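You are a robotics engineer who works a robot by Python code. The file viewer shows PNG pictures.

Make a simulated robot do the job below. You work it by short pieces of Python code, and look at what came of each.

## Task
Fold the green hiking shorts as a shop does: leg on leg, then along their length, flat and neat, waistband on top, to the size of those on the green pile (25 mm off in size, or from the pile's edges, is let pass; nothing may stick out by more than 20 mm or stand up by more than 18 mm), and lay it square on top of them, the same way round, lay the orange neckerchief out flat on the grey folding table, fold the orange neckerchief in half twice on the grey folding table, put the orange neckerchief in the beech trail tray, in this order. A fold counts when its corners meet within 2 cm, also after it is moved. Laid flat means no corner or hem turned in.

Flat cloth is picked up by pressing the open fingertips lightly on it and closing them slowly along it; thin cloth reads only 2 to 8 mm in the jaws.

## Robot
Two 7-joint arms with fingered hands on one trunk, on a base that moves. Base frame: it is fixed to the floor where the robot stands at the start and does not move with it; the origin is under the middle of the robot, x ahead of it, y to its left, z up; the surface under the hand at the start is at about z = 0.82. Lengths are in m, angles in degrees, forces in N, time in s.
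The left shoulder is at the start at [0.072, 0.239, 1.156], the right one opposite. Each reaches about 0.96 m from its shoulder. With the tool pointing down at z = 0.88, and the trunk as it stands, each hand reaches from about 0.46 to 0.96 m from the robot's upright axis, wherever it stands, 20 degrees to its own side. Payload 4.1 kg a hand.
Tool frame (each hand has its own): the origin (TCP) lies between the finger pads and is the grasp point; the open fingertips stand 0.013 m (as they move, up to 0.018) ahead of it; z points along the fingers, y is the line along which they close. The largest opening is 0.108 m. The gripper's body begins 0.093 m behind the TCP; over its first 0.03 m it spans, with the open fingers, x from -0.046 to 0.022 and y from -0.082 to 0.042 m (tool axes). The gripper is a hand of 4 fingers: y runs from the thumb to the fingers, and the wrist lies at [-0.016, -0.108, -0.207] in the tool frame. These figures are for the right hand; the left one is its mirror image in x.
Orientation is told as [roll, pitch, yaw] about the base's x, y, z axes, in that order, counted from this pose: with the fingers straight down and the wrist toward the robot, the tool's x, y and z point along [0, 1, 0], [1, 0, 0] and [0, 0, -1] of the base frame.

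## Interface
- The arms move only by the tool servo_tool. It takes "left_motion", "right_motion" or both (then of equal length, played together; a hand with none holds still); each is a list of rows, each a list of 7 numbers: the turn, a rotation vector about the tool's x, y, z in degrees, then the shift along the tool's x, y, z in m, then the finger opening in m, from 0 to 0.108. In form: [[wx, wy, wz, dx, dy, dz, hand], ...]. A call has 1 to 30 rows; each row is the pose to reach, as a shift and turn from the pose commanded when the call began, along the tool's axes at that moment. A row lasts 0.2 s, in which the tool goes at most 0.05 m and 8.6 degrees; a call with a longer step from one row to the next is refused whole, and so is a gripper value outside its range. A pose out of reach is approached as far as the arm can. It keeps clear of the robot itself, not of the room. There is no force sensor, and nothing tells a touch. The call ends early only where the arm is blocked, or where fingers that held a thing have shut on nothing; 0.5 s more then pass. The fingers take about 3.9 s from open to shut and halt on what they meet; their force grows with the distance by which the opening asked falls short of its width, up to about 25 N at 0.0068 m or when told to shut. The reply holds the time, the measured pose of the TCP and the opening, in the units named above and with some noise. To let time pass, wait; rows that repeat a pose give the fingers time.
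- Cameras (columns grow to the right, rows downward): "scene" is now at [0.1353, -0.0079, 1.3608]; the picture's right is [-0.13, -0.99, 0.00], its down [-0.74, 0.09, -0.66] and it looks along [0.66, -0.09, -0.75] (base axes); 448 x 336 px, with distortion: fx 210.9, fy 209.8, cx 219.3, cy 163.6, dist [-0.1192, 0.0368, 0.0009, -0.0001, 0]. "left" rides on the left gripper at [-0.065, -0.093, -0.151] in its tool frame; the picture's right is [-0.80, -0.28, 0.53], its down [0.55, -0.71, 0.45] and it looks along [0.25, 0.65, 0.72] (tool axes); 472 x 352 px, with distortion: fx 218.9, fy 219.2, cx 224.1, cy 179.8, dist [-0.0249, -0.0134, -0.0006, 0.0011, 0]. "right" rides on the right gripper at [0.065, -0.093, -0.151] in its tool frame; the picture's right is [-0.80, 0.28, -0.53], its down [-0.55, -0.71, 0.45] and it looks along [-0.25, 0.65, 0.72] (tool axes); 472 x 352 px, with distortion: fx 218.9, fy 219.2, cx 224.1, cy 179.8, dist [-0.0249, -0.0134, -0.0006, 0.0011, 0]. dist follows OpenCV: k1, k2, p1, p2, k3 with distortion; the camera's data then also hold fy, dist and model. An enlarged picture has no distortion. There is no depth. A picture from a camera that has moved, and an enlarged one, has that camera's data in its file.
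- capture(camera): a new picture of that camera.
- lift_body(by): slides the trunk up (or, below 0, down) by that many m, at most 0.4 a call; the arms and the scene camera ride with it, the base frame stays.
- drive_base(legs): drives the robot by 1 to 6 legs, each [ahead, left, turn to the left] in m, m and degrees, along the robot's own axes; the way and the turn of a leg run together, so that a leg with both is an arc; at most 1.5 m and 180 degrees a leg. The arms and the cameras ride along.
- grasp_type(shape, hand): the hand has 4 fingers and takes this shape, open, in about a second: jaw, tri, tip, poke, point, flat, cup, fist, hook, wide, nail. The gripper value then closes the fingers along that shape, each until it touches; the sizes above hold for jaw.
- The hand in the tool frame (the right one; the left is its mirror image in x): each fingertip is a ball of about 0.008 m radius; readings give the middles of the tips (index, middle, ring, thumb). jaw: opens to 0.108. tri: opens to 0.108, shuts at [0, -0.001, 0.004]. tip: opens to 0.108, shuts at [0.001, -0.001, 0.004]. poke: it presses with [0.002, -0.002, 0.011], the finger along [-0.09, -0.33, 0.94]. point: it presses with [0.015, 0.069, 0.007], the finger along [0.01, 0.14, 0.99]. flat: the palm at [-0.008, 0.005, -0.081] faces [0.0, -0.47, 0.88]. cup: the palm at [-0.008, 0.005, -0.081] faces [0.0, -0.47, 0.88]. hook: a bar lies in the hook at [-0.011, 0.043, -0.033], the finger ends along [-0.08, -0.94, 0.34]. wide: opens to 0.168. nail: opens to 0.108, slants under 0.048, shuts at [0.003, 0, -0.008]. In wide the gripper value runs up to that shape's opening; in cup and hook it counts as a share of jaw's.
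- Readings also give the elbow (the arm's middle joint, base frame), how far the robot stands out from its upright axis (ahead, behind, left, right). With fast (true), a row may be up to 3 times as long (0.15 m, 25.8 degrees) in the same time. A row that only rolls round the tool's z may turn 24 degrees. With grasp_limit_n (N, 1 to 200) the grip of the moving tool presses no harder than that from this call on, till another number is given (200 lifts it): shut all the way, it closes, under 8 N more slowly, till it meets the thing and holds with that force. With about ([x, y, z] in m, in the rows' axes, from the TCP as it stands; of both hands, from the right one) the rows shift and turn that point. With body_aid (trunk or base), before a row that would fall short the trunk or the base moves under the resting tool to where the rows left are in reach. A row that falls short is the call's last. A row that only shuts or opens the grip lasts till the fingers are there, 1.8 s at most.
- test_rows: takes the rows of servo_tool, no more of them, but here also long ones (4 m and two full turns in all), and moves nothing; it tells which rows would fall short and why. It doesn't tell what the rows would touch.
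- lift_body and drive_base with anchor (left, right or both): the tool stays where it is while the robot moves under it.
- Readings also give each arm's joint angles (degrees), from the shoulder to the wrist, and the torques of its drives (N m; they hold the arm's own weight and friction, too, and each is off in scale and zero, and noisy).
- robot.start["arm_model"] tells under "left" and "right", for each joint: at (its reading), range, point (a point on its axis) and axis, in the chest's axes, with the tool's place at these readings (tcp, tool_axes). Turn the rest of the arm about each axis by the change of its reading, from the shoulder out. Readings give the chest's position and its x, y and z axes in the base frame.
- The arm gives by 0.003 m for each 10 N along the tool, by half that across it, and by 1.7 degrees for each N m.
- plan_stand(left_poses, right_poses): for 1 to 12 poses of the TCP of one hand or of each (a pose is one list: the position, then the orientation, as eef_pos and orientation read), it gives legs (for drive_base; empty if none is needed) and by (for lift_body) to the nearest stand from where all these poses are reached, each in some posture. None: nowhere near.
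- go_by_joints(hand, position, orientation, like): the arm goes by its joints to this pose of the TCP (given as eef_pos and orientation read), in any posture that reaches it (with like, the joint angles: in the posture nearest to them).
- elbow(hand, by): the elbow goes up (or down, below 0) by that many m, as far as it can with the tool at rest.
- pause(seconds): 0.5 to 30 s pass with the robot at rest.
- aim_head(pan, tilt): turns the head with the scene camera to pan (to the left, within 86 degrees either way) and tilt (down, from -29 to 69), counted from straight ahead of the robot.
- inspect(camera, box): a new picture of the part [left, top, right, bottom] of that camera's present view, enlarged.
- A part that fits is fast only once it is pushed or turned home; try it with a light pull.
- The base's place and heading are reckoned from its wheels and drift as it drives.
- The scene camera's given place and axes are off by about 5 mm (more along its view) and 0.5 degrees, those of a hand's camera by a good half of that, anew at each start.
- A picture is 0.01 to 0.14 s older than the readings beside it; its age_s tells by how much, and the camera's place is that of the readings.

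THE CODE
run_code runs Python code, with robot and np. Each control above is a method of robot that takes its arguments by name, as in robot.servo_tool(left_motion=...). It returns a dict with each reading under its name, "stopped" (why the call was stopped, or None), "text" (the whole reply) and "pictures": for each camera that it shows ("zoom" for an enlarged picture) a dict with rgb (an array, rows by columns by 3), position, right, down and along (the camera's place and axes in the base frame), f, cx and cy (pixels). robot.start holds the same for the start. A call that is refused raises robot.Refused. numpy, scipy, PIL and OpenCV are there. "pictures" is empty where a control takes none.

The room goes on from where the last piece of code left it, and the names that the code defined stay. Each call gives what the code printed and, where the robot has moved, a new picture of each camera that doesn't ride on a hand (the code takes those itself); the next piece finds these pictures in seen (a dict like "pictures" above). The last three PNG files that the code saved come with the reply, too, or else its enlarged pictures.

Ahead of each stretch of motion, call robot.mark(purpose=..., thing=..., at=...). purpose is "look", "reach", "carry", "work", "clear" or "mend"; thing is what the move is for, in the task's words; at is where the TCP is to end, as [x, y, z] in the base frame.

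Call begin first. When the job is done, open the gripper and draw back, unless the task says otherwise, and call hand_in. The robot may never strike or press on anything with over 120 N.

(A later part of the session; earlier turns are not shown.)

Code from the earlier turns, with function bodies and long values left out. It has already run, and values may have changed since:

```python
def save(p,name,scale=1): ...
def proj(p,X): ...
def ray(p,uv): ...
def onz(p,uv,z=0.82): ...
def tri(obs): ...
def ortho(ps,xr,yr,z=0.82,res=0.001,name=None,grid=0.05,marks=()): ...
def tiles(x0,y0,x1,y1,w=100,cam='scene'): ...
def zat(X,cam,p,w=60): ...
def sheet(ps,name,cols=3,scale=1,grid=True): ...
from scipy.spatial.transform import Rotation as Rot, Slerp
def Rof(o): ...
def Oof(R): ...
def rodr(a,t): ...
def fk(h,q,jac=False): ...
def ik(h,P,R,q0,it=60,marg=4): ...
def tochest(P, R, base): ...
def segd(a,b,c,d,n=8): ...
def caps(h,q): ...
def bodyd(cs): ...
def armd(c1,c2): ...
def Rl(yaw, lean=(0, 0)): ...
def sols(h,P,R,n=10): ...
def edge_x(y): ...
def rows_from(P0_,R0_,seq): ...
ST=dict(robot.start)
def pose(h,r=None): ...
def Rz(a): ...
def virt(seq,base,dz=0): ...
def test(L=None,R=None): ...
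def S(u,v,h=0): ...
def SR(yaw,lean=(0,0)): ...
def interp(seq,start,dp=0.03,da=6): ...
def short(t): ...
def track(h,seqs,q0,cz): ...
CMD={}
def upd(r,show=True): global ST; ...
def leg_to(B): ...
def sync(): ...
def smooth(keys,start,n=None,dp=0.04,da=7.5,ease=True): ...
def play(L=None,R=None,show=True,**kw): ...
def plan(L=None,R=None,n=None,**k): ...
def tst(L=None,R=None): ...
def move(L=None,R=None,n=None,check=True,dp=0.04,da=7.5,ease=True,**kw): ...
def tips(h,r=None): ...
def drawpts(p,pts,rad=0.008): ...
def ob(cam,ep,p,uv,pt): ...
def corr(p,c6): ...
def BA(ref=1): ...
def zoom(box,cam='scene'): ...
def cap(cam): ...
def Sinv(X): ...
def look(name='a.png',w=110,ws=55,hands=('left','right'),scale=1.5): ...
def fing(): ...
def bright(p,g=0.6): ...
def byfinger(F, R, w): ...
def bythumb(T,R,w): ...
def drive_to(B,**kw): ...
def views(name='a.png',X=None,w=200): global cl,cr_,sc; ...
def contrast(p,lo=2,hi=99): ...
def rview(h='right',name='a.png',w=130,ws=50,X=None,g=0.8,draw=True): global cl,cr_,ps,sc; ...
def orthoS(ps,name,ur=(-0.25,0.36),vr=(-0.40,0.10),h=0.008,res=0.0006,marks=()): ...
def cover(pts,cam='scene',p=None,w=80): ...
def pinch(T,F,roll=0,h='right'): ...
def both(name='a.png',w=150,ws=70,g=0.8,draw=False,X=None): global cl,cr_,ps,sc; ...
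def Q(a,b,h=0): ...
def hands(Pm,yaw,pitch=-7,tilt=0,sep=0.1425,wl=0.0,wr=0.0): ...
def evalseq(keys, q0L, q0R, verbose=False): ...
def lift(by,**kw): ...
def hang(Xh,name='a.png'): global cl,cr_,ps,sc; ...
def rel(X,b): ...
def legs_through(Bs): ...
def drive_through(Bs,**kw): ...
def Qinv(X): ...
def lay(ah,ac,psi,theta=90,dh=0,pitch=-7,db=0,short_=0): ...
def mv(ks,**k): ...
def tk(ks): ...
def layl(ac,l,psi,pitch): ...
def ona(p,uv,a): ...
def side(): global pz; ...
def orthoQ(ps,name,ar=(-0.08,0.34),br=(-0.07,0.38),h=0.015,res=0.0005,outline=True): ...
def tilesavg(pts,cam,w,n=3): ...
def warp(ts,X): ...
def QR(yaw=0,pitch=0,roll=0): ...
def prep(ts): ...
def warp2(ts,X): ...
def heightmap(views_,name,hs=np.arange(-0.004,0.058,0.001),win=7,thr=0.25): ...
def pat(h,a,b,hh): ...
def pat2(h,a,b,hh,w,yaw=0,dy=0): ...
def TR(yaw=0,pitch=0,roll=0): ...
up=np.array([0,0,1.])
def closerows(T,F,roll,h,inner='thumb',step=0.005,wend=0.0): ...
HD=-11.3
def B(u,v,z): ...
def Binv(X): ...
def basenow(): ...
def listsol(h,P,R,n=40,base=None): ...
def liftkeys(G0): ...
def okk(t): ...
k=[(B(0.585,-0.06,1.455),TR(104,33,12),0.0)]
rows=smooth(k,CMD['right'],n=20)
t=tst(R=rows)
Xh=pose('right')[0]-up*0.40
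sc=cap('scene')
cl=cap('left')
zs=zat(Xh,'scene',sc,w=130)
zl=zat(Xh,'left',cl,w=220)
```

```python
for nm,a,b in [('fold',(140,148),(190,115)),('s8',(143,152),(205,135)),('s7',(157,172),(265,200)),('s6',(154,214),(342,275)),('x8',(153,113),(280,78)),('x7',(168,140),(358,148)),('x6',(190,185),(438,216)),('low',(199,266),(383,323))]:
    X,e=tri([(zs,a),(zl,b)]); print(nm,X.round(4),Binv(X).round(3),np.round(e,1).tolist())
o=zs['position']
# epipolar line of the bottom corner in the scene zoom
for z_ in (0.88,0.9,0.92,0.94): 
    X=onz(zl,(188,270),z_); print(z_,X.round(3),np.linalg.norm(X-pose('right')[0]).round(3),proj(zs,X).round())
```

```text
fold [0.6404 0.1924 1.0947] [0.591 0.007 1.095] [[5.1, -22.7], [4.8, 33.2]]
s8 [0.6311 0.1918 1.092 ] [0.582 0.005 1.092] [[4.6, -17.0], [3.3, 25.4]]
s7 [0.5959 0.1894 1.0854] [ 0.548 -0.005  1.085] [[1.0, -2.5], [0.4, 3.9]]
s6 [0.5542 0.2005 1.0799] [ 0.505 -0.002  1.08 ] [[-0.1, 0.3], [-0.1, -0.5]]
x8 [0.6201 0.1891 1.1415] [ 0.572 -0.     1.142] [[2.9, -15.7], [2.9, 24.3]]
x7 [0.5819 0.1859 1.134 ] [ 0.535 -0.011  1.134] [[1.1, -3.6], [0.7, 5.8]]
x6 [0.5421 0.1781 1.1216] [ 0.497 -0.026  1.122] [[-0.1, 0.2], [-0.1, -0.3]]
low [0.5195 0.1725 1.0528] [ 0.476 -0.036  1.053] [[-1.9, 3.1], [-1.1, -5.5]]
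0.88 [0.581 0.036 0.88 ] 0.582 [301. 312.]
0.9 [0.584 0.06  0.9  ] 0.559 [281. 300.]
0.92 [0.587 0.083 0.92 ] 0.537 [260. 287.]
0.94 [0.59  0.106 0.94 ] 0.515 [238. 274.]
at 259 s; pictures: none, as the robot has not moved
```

```python
for yaw,pitch,roll in [(-10,0,-120),(-20,0,-120),(0,0,-120),(-10,0,-130),(-25,0,-130)]:
    Rg=TR(yaw,pitch,roll)
    k=[(np.array([0.655,0.255,1.025]),Rg,0.04),(np.array([0.635,0.14,1.095]),Rg,0.03)]
    rows=smooth(k,CMD['left'])
    print(yaw,roll,len(rows),tst(L=rows)[:230], 'wrist',(k[0][0]+Rg@np.array([0.016,-0.108,-0.207])).round(3))
    listsol('left',k[1][0],Rg,n=10)
```

```text
-10 -120 16 every row is in reach wrist [0.578 0.442 0.908]
   [  28   29  -40   95 -147  -17  -63] [ 0.28  0.39 -0.29]
   [ 20  22 -30 109 135  -3   8] [ 0.23  0.36 -0.33]
   [ 14  11 -26 112  84 -11  48] [ 0.19  0.29 -0.36]
   [  8 -14  -5 112  78 -41  38] [ 0.15  0.14 -0.36]
   [ 17  16 -38 108  40   4  93] [ 0.21  0.32 -0.35]
   [ 17  17 -37 111  57   2  78] [ 0.21  0.32 -0.35]
-20 -120 16 every row is in reach wrist [0.612 0.453 0.908]
   [ 16   9 -17 107 102 -28  36] [ 0.2   0.28 -0.36]
   [ 12 -12   0 107  85 -51  39] [ 0.17  0.16 -0.36]
   [ 36  36 -59 108  73  24  82] [ 0.31  0.41 -0.25]
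   [ 22  21 -43  97   7  17 135] [ 0.24  0.34 -0.33]
0 -120 17 every row is in reach wrist [0.547 0.426 0.908]
   [  9   3 -31 110  33  -3  85] [ 0.15  0.24 -0.37]
   [  8   1 -27 113  50  -8  67] [ 0.15  0.23 -0.37]
   [  4 -12 -13 115  68 -26  42] [ 0.12  0.15 -0.37]
   [ 23  26 -42 115 114  20  24] [ 0.25  0.37 -0.31]
-10 -130 18 every row is in reach wrist [0.574 0.42  0.88 ]
   [ 13   6 -18 105 126 -18  11] [ 0.18  0.26 -0.36]
   [  9  -3 -13 107 107 -25  23] [ 0.16  0.21 -0.37]
   [ 36  33 -64 108  87  40  68] [ 0.31  0.39 -0.25]
   [ 25  24 -49 107  72  24  74] [ 0.25  0.36 -0.31]
   [ 20  18 -44 106  55  18  85] [ 0.22  0.33 -0.34]
-25 -130 18 every row is in reach wrist [0.62  0.435 0.88 ]
   [ 19  11 -18  98 133 -31  16] [ 0.23  0.29 -0.35]
   [ 16   5 -13  99 121 -35  24] [ 0.21  0.26 -0.36]
   [ 14 -18   8 101  94 -59  35] [ 0.18  0.12 -0.35]
   [ 40  34 -68 101  65  39  99] [ 0.33  0.4  -0.23]
at 259 s; pictures: scene
```

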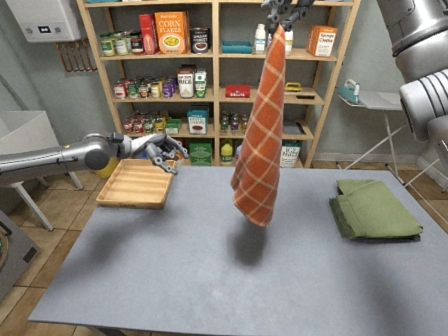

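```python
dz=0.09
for pitch in (33,38,43):
    kR=[(CMD['right'][0]+up*dz,TR(104,pitch,12),0.0)]
    Rg=TR(-12,0,-120)
    kL=[(np.array([0.655,0.26,1.02+dz]),Rg,0.04)]
    rowsL=smooth(kL,CMD['left']); rowsR=smooth(kR,CMD['right'],n=len(rowsL))
    print(pitch,len(rowsL),tst(L=rowsL,R=rowsR)[:250])
```

```text
33 12 right hand would fall short: row 9, 10, 11, 12 (row 9: joint 6 at its end (1 is at the shoulder); short by 0.009 m and 0.0 degrees; the last pose is in reach with the trunk moved by 0.15 m; with body_aid the robot looks for a place from which the row
38 12 right hand would fall short: row 12 (row 12: joint 6 at its end (1 is at the shoulder); short by 0.006 m and 1.0 degrees; the last pose is in reach with the trunk moved by 0.15 m; with body_aid the robot looks for a place from which the rows are in r
43 12 every row is in reach
at 259 s; pictures: scene
```

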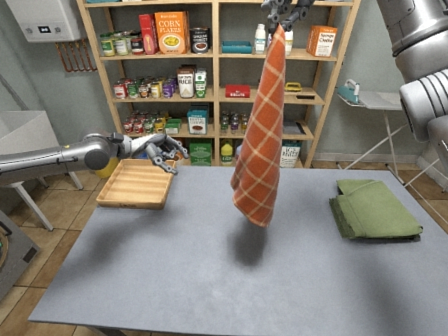

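```python
kR=[(CMD['right'][0]+up*dz,TR(104,44,12),0.0)]
rowsL=smooth(kL,CMD['left'],n=14); rowsR=smooth(kR,CMD['right'],n=11)
t=tst(L=rowsL,R=rowsR); print(t)
if okk(t):
    robot.mark(purpose='reach',thing='orange neckerchief',at=[0.635,0.14,1.185])
    r=play(L=rowsL,R=rowsR)
```

```text
every row is in reach
t 262.9 stopped None base [0.0597, 0.3012, -11.3] chest [0.0629, 0.303, 1.2644]
  left [0.6542, 0.2605, 1.1094] [-119.7, 0.0, -11.9] w 0.0416 q [13.5, 31.0, -17.6, 114.0, 131.7, -15.1, 20.4]
  right [0.6224, 0.1271, 1.5442] [11.9, -44.0, 104.3] w 0.005 q [105.1, 33.2, -17.9, 33.8, 145.0, -111.6, -35.4]
  err left [-0.0008  0.0005 -0.0006] [ 0.3 -0.1  0.1]
  err right [ 0.0008 -0.0006 -0.0008] [ 0.  -0.1  0.2]
["left joints allow a turn about the tool's z of: [180.0, -170.0]", "right joints allow a turn about the tool's z of: [150.0, 0.0]"]
at 263 s; pictures: scene
```

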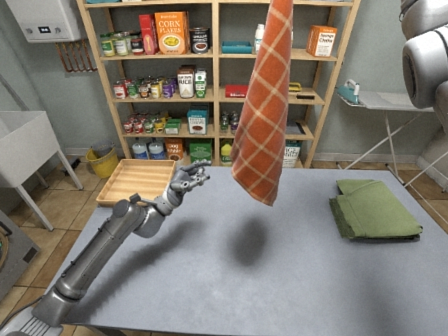

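```python
sc=cap('scene'); cl=cap('left')
Xh=np.array([0.625,0.14,1.16])
zs=zat(Xh,'scene',sc,w=130); zl=zat(Xh,'left',cl,w=200)
def br(z_,g=0.7):
    z2=dict(z_); b=bright(z_,g); z2['rgb']=b['rgb'] if isinstance(b,dict) else b; return z2
sheet([zs,br(zl),sc,cl],'a.png',2,2)
```

```text
at 263 s; pictures: a.png
```

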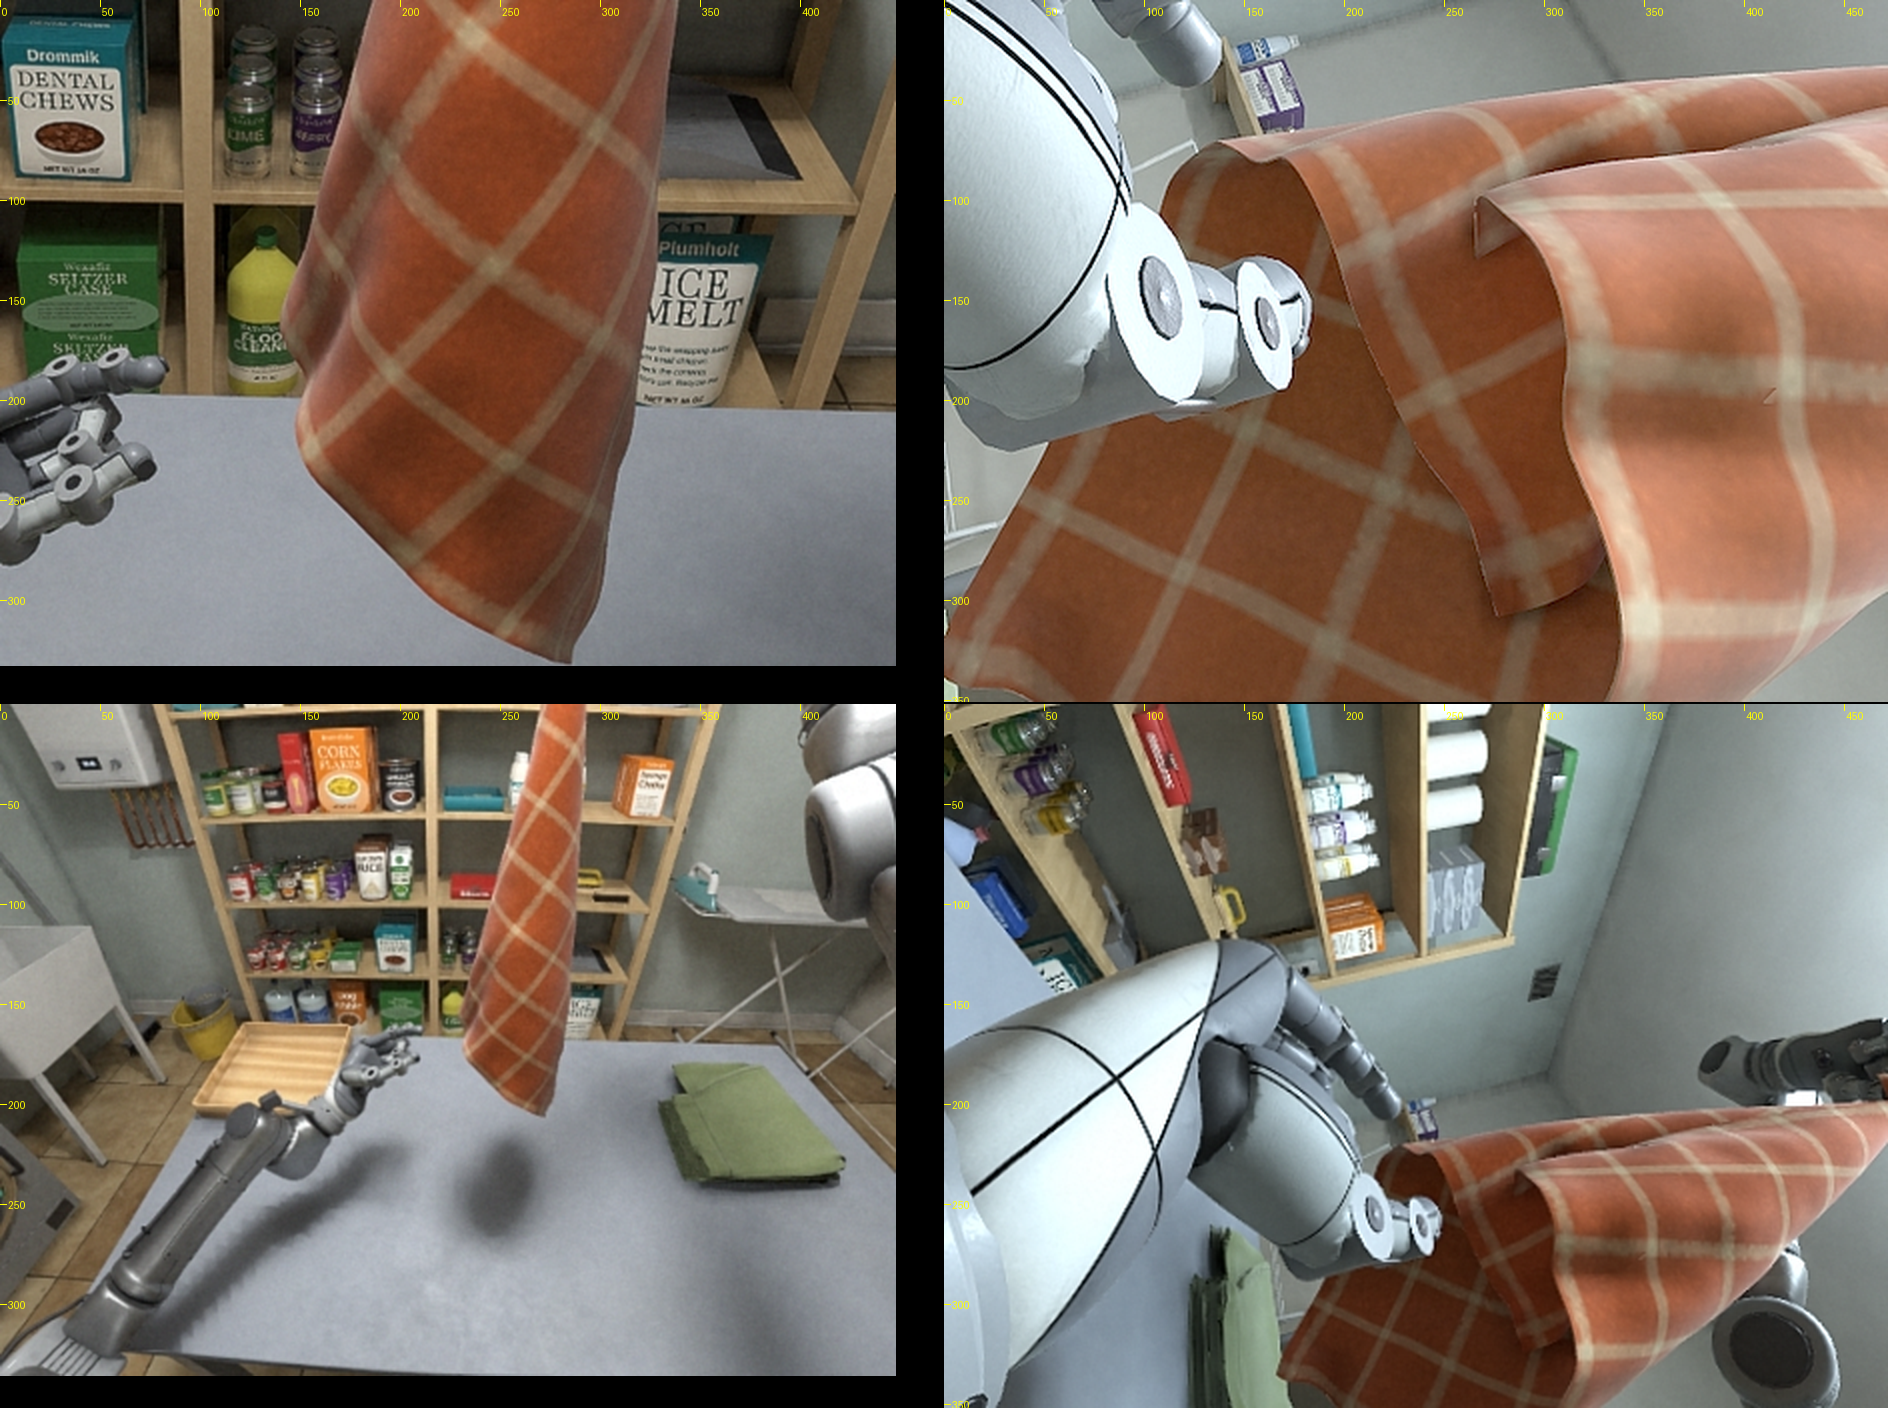

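```python
X6,e=tri([(zs,(154,224)),(zl,(347,309))]); print('s6',X6.round(4),e)
Y6,e=tri([(zs,(193,186)),(zl,(437,309))]); print('x6',Y6.round(4),e)
Y7,e=tri([(zs,(171,141)),(zl,(423,186))]); print('x7',Y7.round(4),e)
AP=pose('right')[0]
print(np.linalg.norm(X6-AP),np.linalg.norm(Y6-AP),np.linalg.norm(X6-Y6))
zl2=zat(np.array([0.625,0.175,1.18]),'left',cl,w=90); zs2=zat(np.array([0.61,0.19,1.19]),'scene',sc,w=45)
sheet([br(zs2),br(zl2,0.9)],'a.png',2,2)
```

```text
s6 [0.559  0.2051 1.168 ] [array([0.3, 1.4]), array([ 0.9, -2.5])]
x6 [0.5442 0.1841 1.2114] [array([0.3, 1. ]), array([ 0.5, -1.5])]
x7 [0.5857 0.1929 1.2242] [array([-2.9, -5.6]), array([-4.5,  8.3])]
0.38939788965505795 0.3466261457769267 0.050402088973921795
at 263 s; pictures: a.png
```

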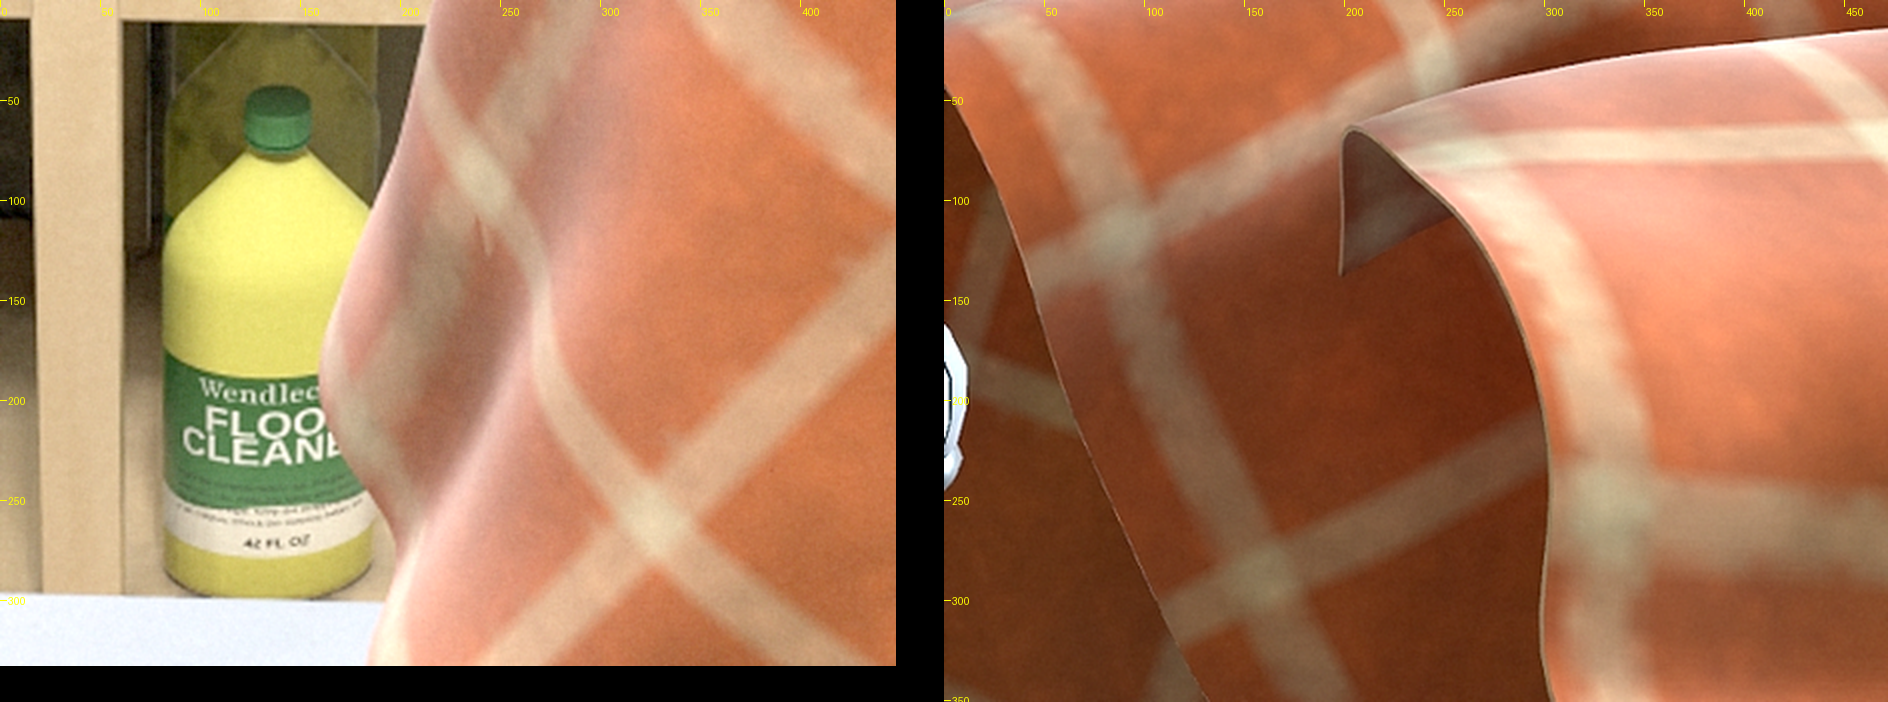

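```python
X7,e=tri([(zs2,(178,205)),(zl2,(330,258))]); print('s7',X7.round(4),e,np.linalg.norm(X7-AP),np.linalg.norm(X7-X6))
Y7,e=tri([(zs2,(243,95)),(zl,(423,186))]); print('x7',Y7.round(4),e,np.linalg.norm(Y7-X7))
def along(p,uv,ts):
    d=ray(p,uv); d=d[1] if isinstance(d,tuple) else d; d=d/np.linalg.norm(d)
    return [p['position']+d*t for t in ts]
for nm,uv in [('s8',(258,76)),('fold',(203,65)),('corner',(198,137)),('far s',(90,117)),('far s2',(160,286))]:
    print(nm)
    for X in along(zl2,uv,np.arange(0.23,0.33,0.01)):
        print('   ',X.round(3),'r',np.linalg.norm(X-AP).round(3),'d7',np.linalg.norm(X-X7).round(3),proj(zs2,X).round())
```

```text
s7 [0.6039 0.2028 1.183 ] [array([3.1, 7.7]), array([ 4.9, -9.3])] 0.369465520285093 0.04738810909254911
x7 [0.588  0.1931 1.2276] [array([-1. , -1.9]), array([-0.5,  0.9])] 0.04828723584249993
s8
    [0.635 0.225 1.175] r 0.382 d7 0.039 [ 73. 173.]
    [0.637 0.216 1.179] r 0.376 d7 0.036 [107. 155.]
    [0.638 0.207 1.182] r 0.371 d7 0.035 [142. 137.]
    [0.64  0.198 1.186] r 0.366 d7 0.037 [176. 119.]
    [0.642 0.189 1.19 ] r 0.36 d7 0.041 [211. 101.]
    [0.643 0.179 1.193] r 0.355 d7 0.047 [245.  83.]
    [0.645 0.17  1.197] r 0.351 d7 0.054 [280.  65.]
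    [0.646 0.161 1.201] r 0.346 d7 0.062 [314.  47.]
    [0.648 0.152 1.204] r 0.342 d7 0.071 [349.  29.]
    [0.65  0.143 1.208] r 0.338 d7 0.08 [383.  11.]
fold
    [0.64  0.223 1.167] r 0.39 d7 0.045 [ 78. 186.]
    [0.642 0.214 1.17 ] r 0.385 d7 0.042 [112. 169.]
    [0.644 0.205 1.173] r 0.38 d7 0.042 [146. 152.]
    [0.646 0.195 1.177] r 0.375 d7 0.043 [180. 135.]
    [0.648 0.186 1.18 ] r 0.37 d7 0.047 [214. 118.]
    [0.65  0.177 1.183] r 0.366 d7 0.053 [248. 101.]
    [0.652 0.168 1.186] r 0.361 d7 0.059 [282.  84.]
    [0.653 0.158 1.19 ] r 0.357 d7 0.067 [316.  67.]
    [0.655 0.149 1.193] r 0.353 d7 0.075 [349.  50.]
    [0.657 0.14  1.196] r 0.35 d7 0.084 [383.  33.]
corner
    [0.629 0.219 1.161] r 0.394 d7 0.037 [ 99. 228.]
    [0.63  0.21  1.164] r 0.389 d7 0.033 [134. 213.]
    [0.631 0.2   1.167] r 0.384 d7 0.032 [170. 197.]
    [0.633 0.191 1.17 ] r 0.379 d7 0.034 [205. 182.]
    [0.634 0.182 1.173] r 0.375 d7 0.038 [240. 166.]
    [0.636 0.172 1.176] r 0.371 d7 0.045 [275. 151.]
    [0.637 0.163 1.18 ] r 0.367 d7 0.052 [311. 136.]
    [0.638 0.153 1.183] r 0.363 d7 0.06 [346. 120.]
    [0.64  0.144 1.186] r 0.359 d7 0.069 [381. 105.]
    [0.641 0.134 1.189] r 0.356 d7 0.078 [416.  90.]
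far s
    [0.639 0.216 1.144] r 0.41 d7 0.054 [105. 256.]
    [0.641 0.206 1.146] r 0.406 d7 0.052 [139. 243.]
    [0.642 0.197 1.148] r 0.402 d7 0.052 [173. 229.]
    [0.644 0.187 1.151] r 0.399 d7 0.054 [208. 215.]
    [0.646 0.178 1.153] r 0.395 d7 0.057 [242. 202.]
    [0.648 0.168 1.155] r 0.392 d7 0.062 [275. 188.]
    [0.65  0.159 1.158] r 0.389 d7 0.068 [309. 175.]
    [0.651 0.149 1.16 ] r 0.386 d7 0.075 [343. 161.]
    [0.653 0.139 1.162] r 0.383 d7 0.083 [376. 148.]
    [0.655 0.13  1.164] r 0.381 d7 0.091 [410. 135.]
far s2
    [0.607 0.213 1.145] r 0.408 d7 0.039 [136. 326.]
    [0.607 0.203 1.148] r 0.404 d7 0.036 [173. 315.]
    [0.608 0.193 1.15 ] r 0.4 d7 0.035 [210. 304.]
    [0.608 0.184 1.152] r 0.396 d7 0.036 [248. 292.]
    [0.609 0.174 1.155] r 0.392 d7 0.041 [285. 281.]
    [0.609 0.164 1.157] r 0.389 d7 0.047 [323. 270.]
    [0.61  0.155 1.159] r 0.386 d7 0.054 [360. 258.]
    [0.61  0.145 1.162] r 0.383 d7 0.062 [398. 247.]
    [0.61  0.135 1.164] r 0.38 d7 0.071 [435. 236.]
    [0.611 0.125 1.167] r 0.378 d7 0.079 [473. 224.]
at 263 s; pictures: none, as the robot has not moved
```

```python
ZL_A=zl2; ZS_A=zs2
Rg=TR(-2,0,-140)
kL=[(np.array([0.650,0.215,1.125]),TR(-6,0,-132),0.038),(np.array([0.647,0.184,1.148]),Rg,0.036)]
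rows=smooth(kL,CMD['left'],n=7)
t=tst(L=rows+[(np.array([0.647,0.178,1.2]),Rg,0.036)]); print(t)
if okk(t):
    r=play(L=rows)
    print(tips('left'))
    sc=cap('scene'); cl=cap('left')
    zl=zat(np.array([0.64,0.175,1.178]),'left',cl,w=130); zs=zat(np.array([0.63,0.19,1.18]),'scene',sc,w=45)
    sheet([br(zs),br(zl,0.85)],'a.png',2,2)
```

```text
every row is in reach
t 265.1 stopped None base [0.0597, 0.3012, -11.3] chest [0.0626, 0.3023, 1.2634]
  left [0.6459, 0.184, 1.1478] [-139.8, 0.2, -1.9] w 0.0363 q [9.6, 0.1, -12.4, 110.8, 129.6, -14.5, 6.7]
  right [0.6223, 0.126, 1.544] [11.9, -44.0, 104.2] w 0.005 q [105.3, 33.1, -17.8, 33.2, 144.9, -111.8, -35.5]
  err left [-0.0011  0.     -0.0002] [0.2 0.2 0.1]
["left joints allow a turn about the tool's z of: [0.0, -190.0]"]
[[0.6721 0.1803 1.1518]
 [0.6427 0.2104 1.1036]
 [0.6381 0.202  1.0857]
 [0.62   0.1816 1.1487]]
at 265 s; pictures: scene, a.png
```

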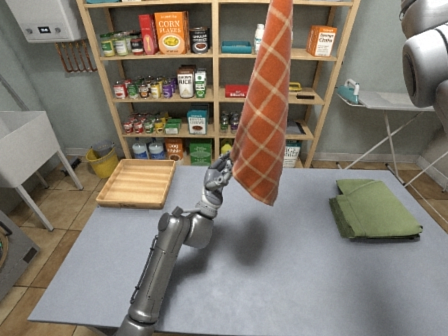

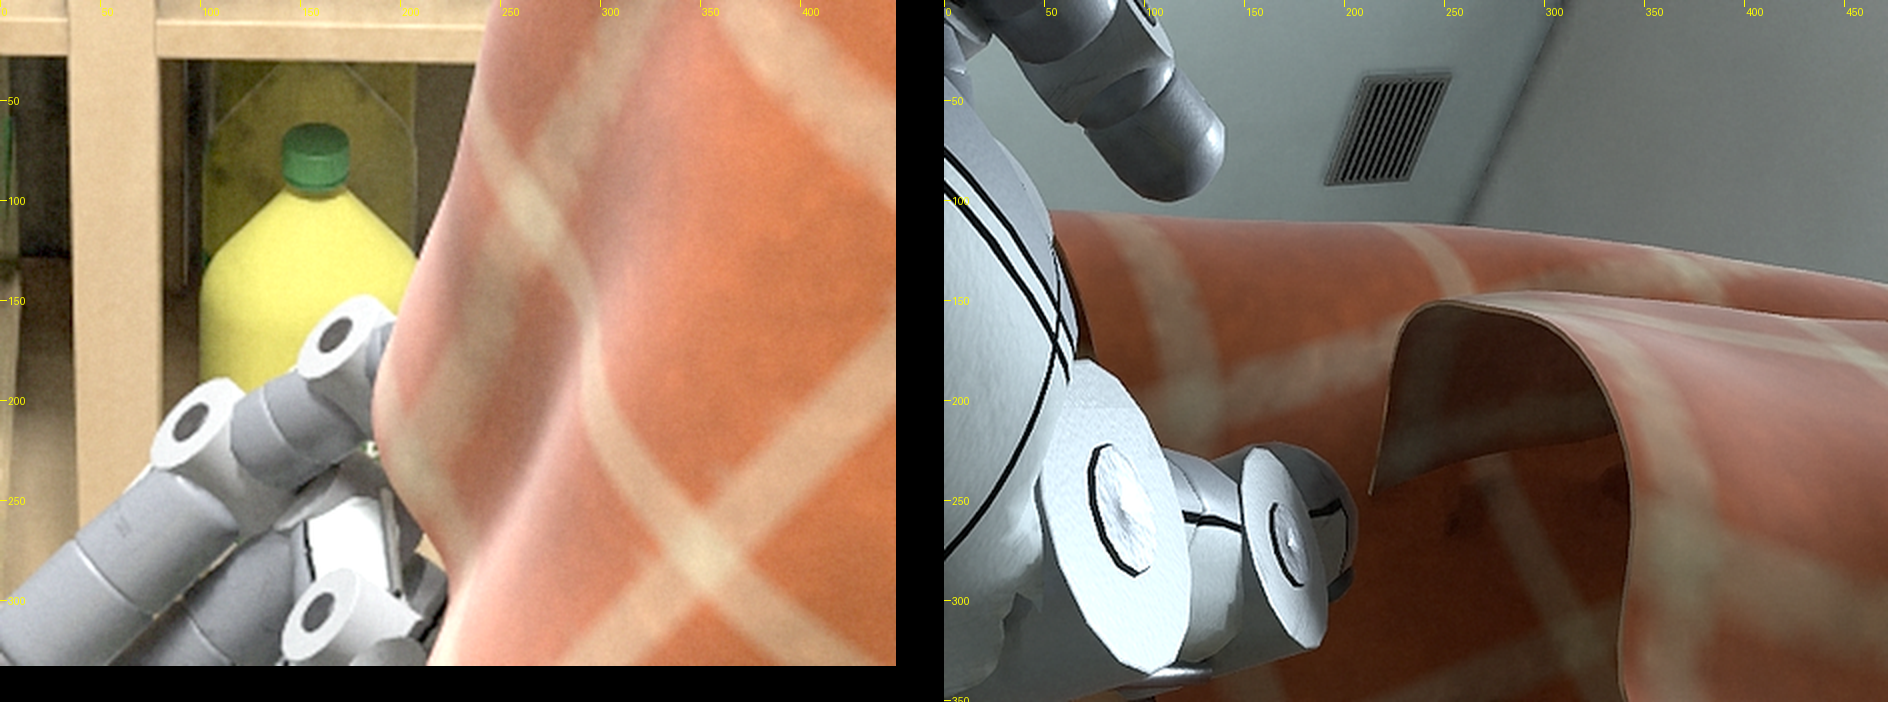

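```python
print(ZL_A['position'],zl['position'])
for nm,a,b in [('corner',(198,137),(213,246)),('s7',(330,258),(368,283)),('s8',(258,76),(320,160)),('far s',(90,117),(123,205)),('far s2',(160,286),(160,360))]:
    X,e=tri([(ZL_A,a),(zl,b)]); print(nm,X.round(4),np.round(e,1).tolist(),np.linalg.norm(X-AP).round(3))
# hem curve: match by epipolar crossing
hemB=np.array([(213,246),(220,215),(223,190),(228,166),(237,154),(252,150),(275,153),(300,158),(320,174),(335,200),(342,230),(343,260),(340,300)],float)
hemA=np.array([(198,137),(199,110),(199,85),(200,68),(205,63),(215,70),(235,90),(258,108),(275,135),(290,170),(300,205),(303,245),(301,290),(298,320),(302,350)],float)
from scipy.interpolate import interp1d
def dens(c,n=400):
    s=np.r_[0,np.cumsum(np.linalg.norm(np.diff(c,axis=0),axis=1))]; return interp1d(s,c,axis=0)(np.linspace(0,s[-1],n))
DA=dens(hemA,150); prev=0
for b in hemB:
    res=[tri([(ZL_A,a),(zl,b)]) for a in DA[prev:min(prev+45,150)]]
    es=[np.abs(np.array(e)).sum() for X,e in res]; i=int(np.argmin(es)); X=res[i][0]
    print(b,DA[prev+i].round(),X.round(4),round(es[i],1),np.linalg.norm(X-AP).round(3)); prev=prev+i
```

```text
[0.5978 0.4361 1.0911] [0.5588 0.3311 1.0759]
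corner [0.6415 0.1317 1.1894] [[-1.1, -0.4], [0.9, 0.4]] 0.355
s7 [0.6027 0.1954 1.1843] [[0.6, 0.4], [-0.6, -0.3]] 0.367
s8 [0.6396 0.1848 1.1935] [[15.0, 7.8], [-12.8, -7.5]] 0.356
far s [0.653  0.1413 1.1613] [[-1.9, -0.5], [1.6, 0.6]] 0.384
far s2 [0.6115 0.1358 1.1624] [[-7.9, -3.1], [7.2, 3.4]] 0.382
[213. 246.] [198. 129.] [0.6441 0.1258 1.1924] 0.0 0.352
[220. 215.] [199. 105.] [0.6479 0.1382 1.1912] 0.2 0.354
[223. 190.] [199.  78.] [0.6537 0.1423 1.1929] 0.2 0.353
[228. 166.] [200.  68.] [0.6537 0.1559 1.1892] 3.9 0.358
[237. 154.] [202.  66.] [0.6518 0.1659 1.1866] 0.2 0.361
[252. 150.] [215.  70.] [0.6486 0.173  1.1867] 0.6 0.361
[275. 153.] [236.  91.] [0.6409 0.1839 1.1851] 0.6 0.364
[300. 158.] [259. 109.] [0.6344 0.192  1.1851] 0.4 0.365
[320. 174.] [277. 139.] [0.6269 0.1977 1.1837] 0.0 0.367
[335. 200.] [291. 173.] [0.6195 0.1996 1.1827] 0.8 0.369
[342. 230.] [300. 206.] [0.6132 0.1984 1.1819] 0.1 0.369
[343. 260.] [303. 238.] [0.6077 0.1965 1.1802] 0.4 0.371
[340. 300.] [302. 278.] [0.601  0.1931 1.1778] 0.2 0.373
at 265 s; pictures: none, as the robot has not moved
```

```python
Xp=np.array([0.651,0.156,1.212]); Rg=TR(-2,0,-142)
Pg=Xp-Rg@np.array([0,0,0.004])
robot.mark(purpose='reach',thing='orange neckerchief',at=[float(v) for v in Pg])
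rows=smooth([(np.array([0.651,0.165,1.170]),Rg,0.028),(Pg,Rg,0.028)],CMD['left'],n=7)
t=tst(L=rows); print(t)
if okk(t):
    r=play(L=rows)
    print(tips('left'))
    sc=cap('scene'); cl=cap('left')
    zl=zat(Xp,'left',cl,w=130); zs=zat(np.array([0.63,0.18,1.19]),'scene',sc,w=55)
    sheet([br(zs),br(zl,0.8)],'a.png',2,2)
```

```text
every row is in reach
t 267.0 stopped None base [0.0597, 0.3012, -11.3] chest [0.0628, 0.3021, 1.2638]
  left [0.6495, 0.1582, 1.2093] [-142.1, 0.1, -2.0] w 0.0307 q [16.8, 2.3, -17.0, 113.3, 133.4, -3.1, 5.7]
  right [0.6224, 0.1258, 1.544] [11.9, -44.1, 104.2] w 0.005 q [105.2, 33.1, -17.9, 33.5, 145.0, -111.7, -35.4]
  err left [-0.0016 -0.0003  0.0005] [-0.1  0.1  0. ]
["left joints allow a turn about the tool's z of: [0.0, -180.0]"]
[[0.6716 0.155  1.2121]
 [0.6464 0.1828 1.1641]
 [0.6417 0.1739 1.1455]
 [0.6275 0.1568 1.2113]]
at 267 s; pictures: scene, a.png
```

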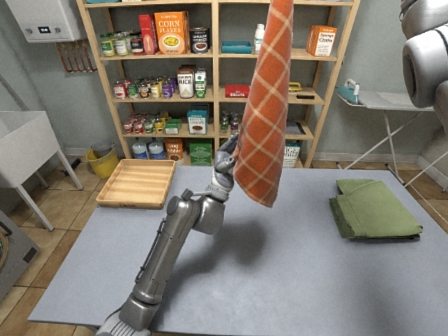

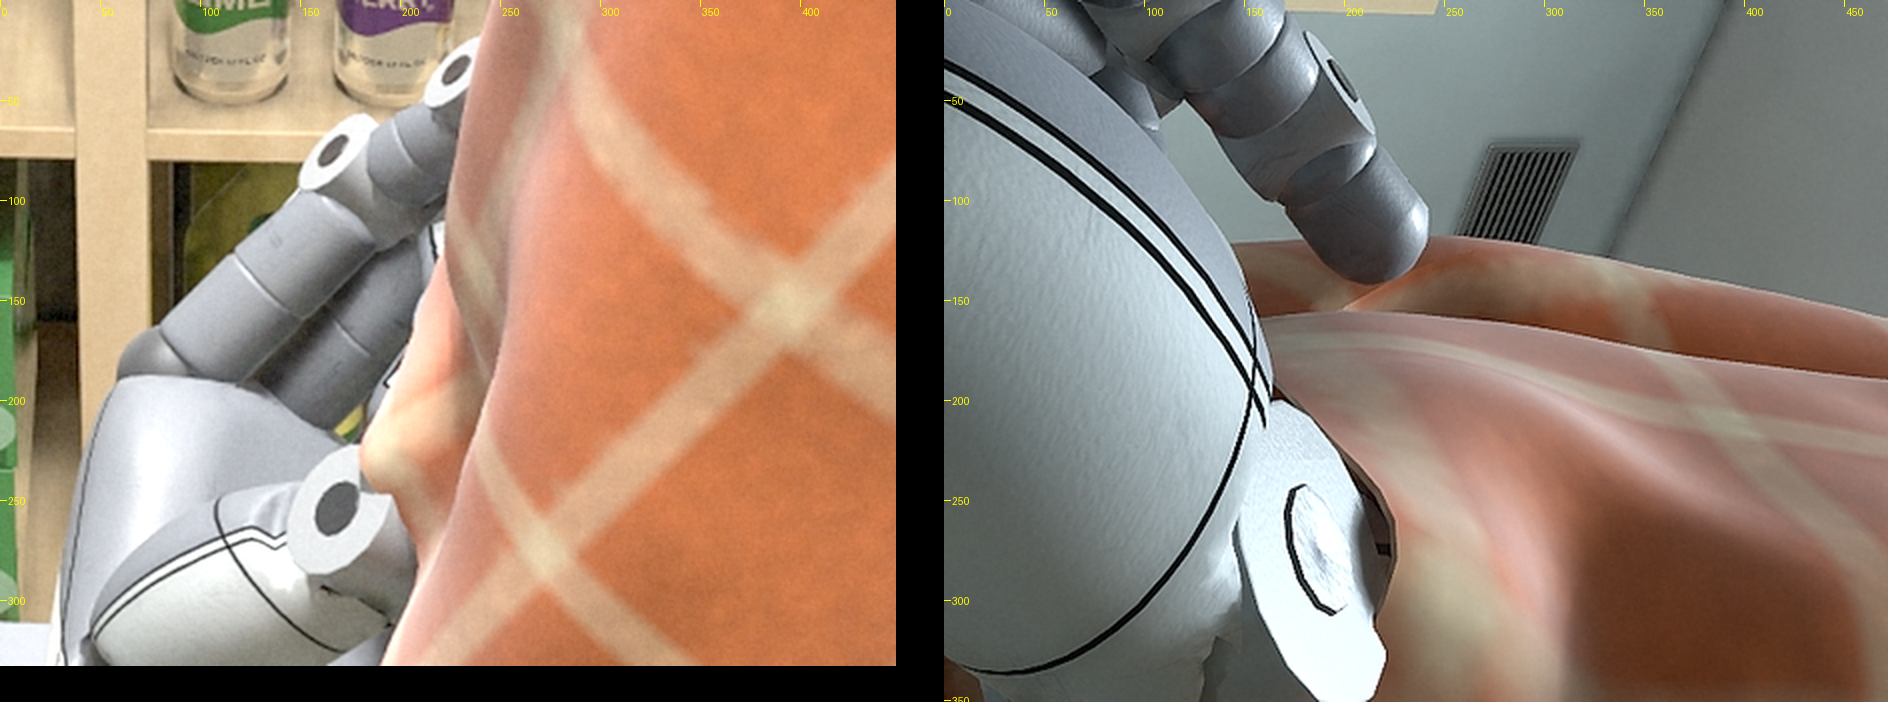

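```python
P,R,w=CMD['left']
P2=P+np.array([0,-0.003,0])
rows=[(P+np.array([0,-0.0015,0]),R,0.02),(P2,R,0.012),(P2,R,0.004),(P2,R,0.0),(P2,R,0.0)]
r=play(L=rows)
print(tips('left'))
if ST['left_width']>0.001 or True:
    robot.mark(purpose='work',thing='orange neckerchief',at=[0.67,0.25,1.24])
    rows=smooth([(P2+np.array([0.012,0.03,0.004]),TR(-3,0,-136),0.0),(P2+np.array([0.02,0.09,0.025]),TR(-6,0,-118),0.0)],CMD['left'],n=6)
    t=tst(L=rows); print(t)
    if okk(t):
        r=play(L=rows)
        rview('left','a.png',w=130,ws=45,draw=False)
```

```text
t 270.6 stopped None base [0.0597, 0.3012, -11.3] chest [0.0628, 0.3021, 1.2638]
  left [0.6508, 0.1561, 1.2087] [-142.1, 0.1, -2.0] w 0.0066 q [17.0, 1.9, -16.8, 112.8, 133.1, -3.4, 5.7]
  right [0.6224, 0.1257, 1.544] [11.9, -44.1, 104.2] w 0.005 q [105.2, 33.1, -17.9, 33.5, 145.0, -111.7, -35.4]
  err left [-0.0003  0.0006 -0.0001] [-0.1  0.1  0. ]
["left joints allow a turn about the tool's z of: [0.0, -180.0]"]
[[0.6565 0.1561 1.2122]
 [0.6497 0.1884 1.1528]
 [0.6463 0.1781 1.1359]
 [0.6417 0.1556 1.211 ]]
every row is in reach
t 273.2 stopped None base [0.0597, 0.3012, -11.3] chest [0.0633, 0.3032, 1.2635]
  left [0.6697, 0.2458, 1.234] [-117.9, 0.1, -5.9] w 0.0066 q [34.8, 51.9, -33.8, 125.4, 146.3, 17.6, 22.9]
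  right [0.6228, 0.1271, 1.5441] [11.9, -44.0, 104.2] w 0.005 q [105.3, 33.1, -17.9, 33.5, 145.0, -111.7, -35.4]
  err left [-0.0014  0.0003  0.0002] [0.1 0.1 0.1]
["left joints allow a turn about the tool's z of: [50.0, -160.0]"]
at 274 s; pictures: scene, a.png
```

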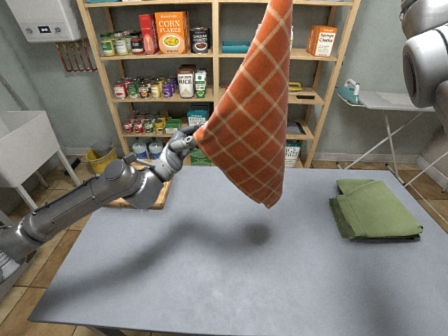

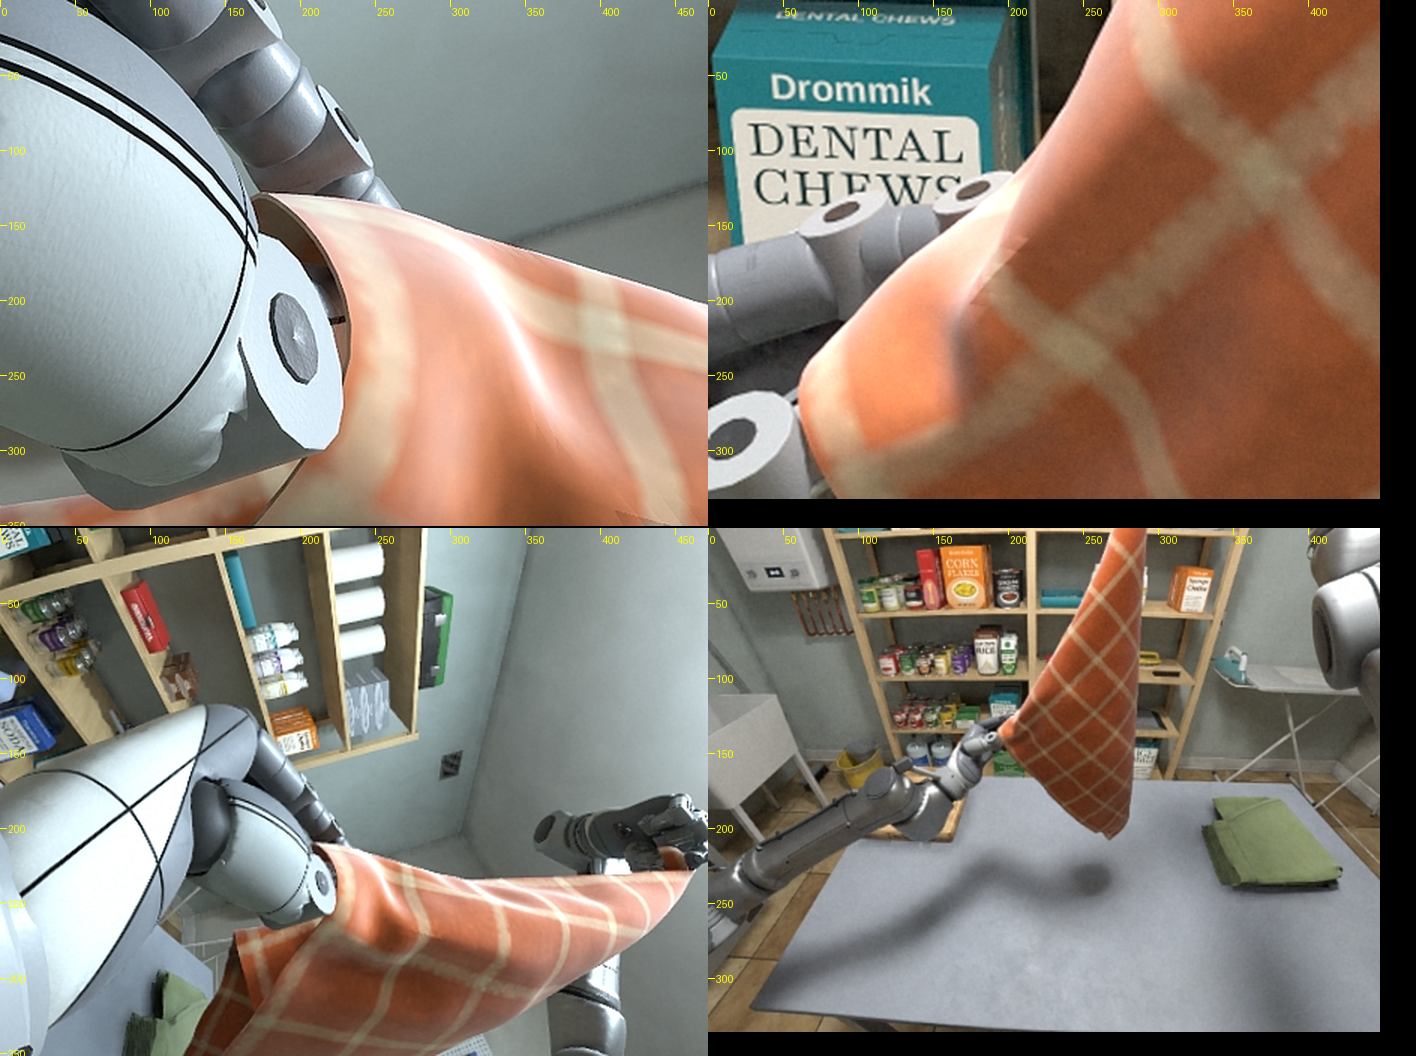

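```python
def TB(yaw,pitch=0,roll=0): return TR(HD+yaw,pitch,roll)
VC=-0.03
def two(u,z,sep,vc=VC): return B(u,vc+sep/2,z),B(u,vc-sep/2,z)
RL0=CMD['left'][1]
# spin the hand about its own axis (thumb goes below) while it levels, then tip it down
kL=[(B(0.60,0.10,1.265),Rot.from_rotvec(np.radians(-25)*np.array([0,1,0])).as_matrix()@TR(-8,0,-95),0.0),
    (B(0.585,0.125,1.295),Rot.from_rotvec(np.radians(-55)*np.array([0,1,0])).as_matrix()@TR(-10,0,-72),0.0),
    (B(0.56,0.135,1.31),TB(-80,52,-14),0.0),
    (B(0.53,0.135,1.30),TB(-88,32,-4),0.0)]
kR=[(B(0.585,-0.095,1.52),TB(92,42,14),0.0),(B(0.575,-0.145,1.46),TB(64,38,17),0.0),(B(0.555,-0.18,1.385),TB(36,32,21),0.0),(B(0.53,-0.195,1.30),TB(10,25,25),0.0)]
N=24
rowsL=smooth(kL,CMD['left'],n=N); rowsR=smooth(kR,CMD['right'],n=N)
Fp0=np.array([[0,0,1],[0,1,0],[1,0,0.]]).T@np.diag([1,1,-1])  # t,s,-n at the grasp
Fh=TR(-2,0,-142).T@Fp0
qs=[]
for a,b in zip([CMD['left']]+rowsL,[CMD['right']]+rowsR):
    t_=b[0]-a[0]; d=np.linalg.norm(t_); t_/=d; m=np.array([1.,-0.2,0]); m-=t_*(m@t_); m/=np.linalg.norm(m); Fb=np.array([t_,np.cross(m,t_),m]).T
    q_=Rot.from_matrix(a[1]@Fh@Fb.T).as_quat()
    if qs and q_@qs[-1][0]<0: q_=-q_
    if not qs and q_[2]>0: q_=-q_
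    qs.append((q_,d))
print([(int(np.degrees(2*np.arccos(np.clip(q_[3],-1,1)))),round(float(d),3)) for q_,d in qs])
print(tst(L=rowsL,R=rowsR))
lay=[(0.43,1.235,30,25),(0.53,1.17,26,22),(0.68,1.02,20,18),(0.80,0.885,14,14),(0.84,0.84,10,10)]
kL2=[(two(u,z,0.338)[0],TB(-90,p,0),0.0) for u,z,p,p2 in lay]; kR2=[(two(u,z,0.338)[1],TB(4,p2,p2),0.0) for u,z,p,p2 in lay]
print(tst(L=smooth(kL,CMD['left'],n=14)+smooth(kL2,kL[-1],n=16),R=smooth(kR,CMD['right'],n=14)+smooth(kR2,kR[-1],n=16)))
```

```text
[(173, 0.336), (171, 0.334), (170, 0.332), (168, 0.33), (167, 0.328), (165, 0.326), (162, 0.323), (160, 0.321), (155, 0.319), (150, 0.317), (144, 0.316), (138, 0.316), (132, 0.316), (128, 0.317), (127, 0.319), (126, 0.321), (125, 0.322), (124, 0.323), (122, 0.324), (121, 0.325), (121, 0.327), (122, 0.328), (123, 0.329), (123, 0.33), (124, 0.33)]
right hand would fall short: row 24 (row 24: joint 4 at its end (1 is at the shoulder); short by 0.007 m and 2.0 degrees; another posture of the arm reaches the last pose; with body_aid the robot looks for a place from which the rows are in reach)
left hand would fall short: row 27, 28, 29, 30 (row 27: the arm is stretched; short by 0.005 m and 0.0 degrees; no clear posture reaches the last pose from here; it does with the base 0.1 m ahead and 0.0 to the left and the trunk moved by -0.15; with body_aid the robot looks for a place from which the rows are in reach)
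right hand would fall short: row 14, 15, 16, 17, 18, 19, 20, 21 (row 14: joint 4 at its end (1 is at the shoulder); short by 0.007 m and 2.0 degrees; another posture of the arm reaches the last pose; with body_aid the robot looks for a place from which the rows are in reach)
at 274 s; pictures: scene
```

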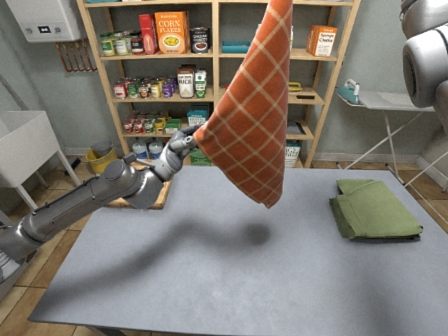

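```python
DZ=0.11
Ry_=lambda a: Rot.from_rotvec(np.radians(a)*np.array([0,1,0])).as_matrix()
def keysets(dz):
    kL=[(B(0.60,0.10,1.17+dz),Ry_(-25)@TR(-8,0,-95),0.0),
        (B(0.575,0.125,1.215+dz),Ry_(-55)@TR(-10,0,-72),0.0),
        (B(0.535,0.135,1.245+dz),TB(-80,52,-14),0.0),
        (B(0.485,0.136,1.25+dz),TB(-88,30,-2),0.0)]
    kR=[(B(0.58,-0.095,1.425+dz),TB(92,42,14),0.0),(B(0.56,-0.145,1.38+dz),TB(66,36,17),0.0),(B(0.53,-0.18,1.32+dz),TB(42,26,21),0.0),(B(0.485,-0.196,1.25+dz),TB(20,12,25),0.0)]
    lay=[(0.55,1.195,26,6,16,12,22),(0.66,1.085,22,14,12,12,19),(0.78,0.945,16,22,8,12,15),(0.865,0.84,10,28,4,12,12)]
    kL2=[(two(u,z+dz,0.338)[0],TB(-90,pl,rl),0.0) for u,z,pl,rl,yr,pr,rr in lay]; kR2=[(two(u,z+dz,0.338)[1],TB(yr,pr,rr),0.0) for u,z,pl,rl,yr,pr,rr in lay]
    return kL,kR,kL2,kR2
kL,kR,kL2,kR2=keysets(DZ)
print(Rz(-HD)@kL2[-1][1][:,2])
a=smooth(kL,CMD['left'],n=17); b=smooth(kR,CMD['right'],n=17)
print([round(float(np.linalg.norm(x[0]-y[0])),3) for x,y in zip(a,b)])
print(tst(L=a+smooth(kL2,kL[-1],n=13),R=b+smooth(kR2,kR[-1],n=13)))
print(ST['left_elbow'])
```

```text
[ 0.4695 -0.1533 -0.8695]
[0.333, 0.33, 0.327, 0.324, 0.323, 0.32, 0.318, 0.317, 0.319, 0.321, 0.323, 0.324, 0.326, 0.328, 0.329, 0.331, 0.332]
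every row is in reach
[0.441, 0.743, 1.087]
at 274 s; pictures: scene
```

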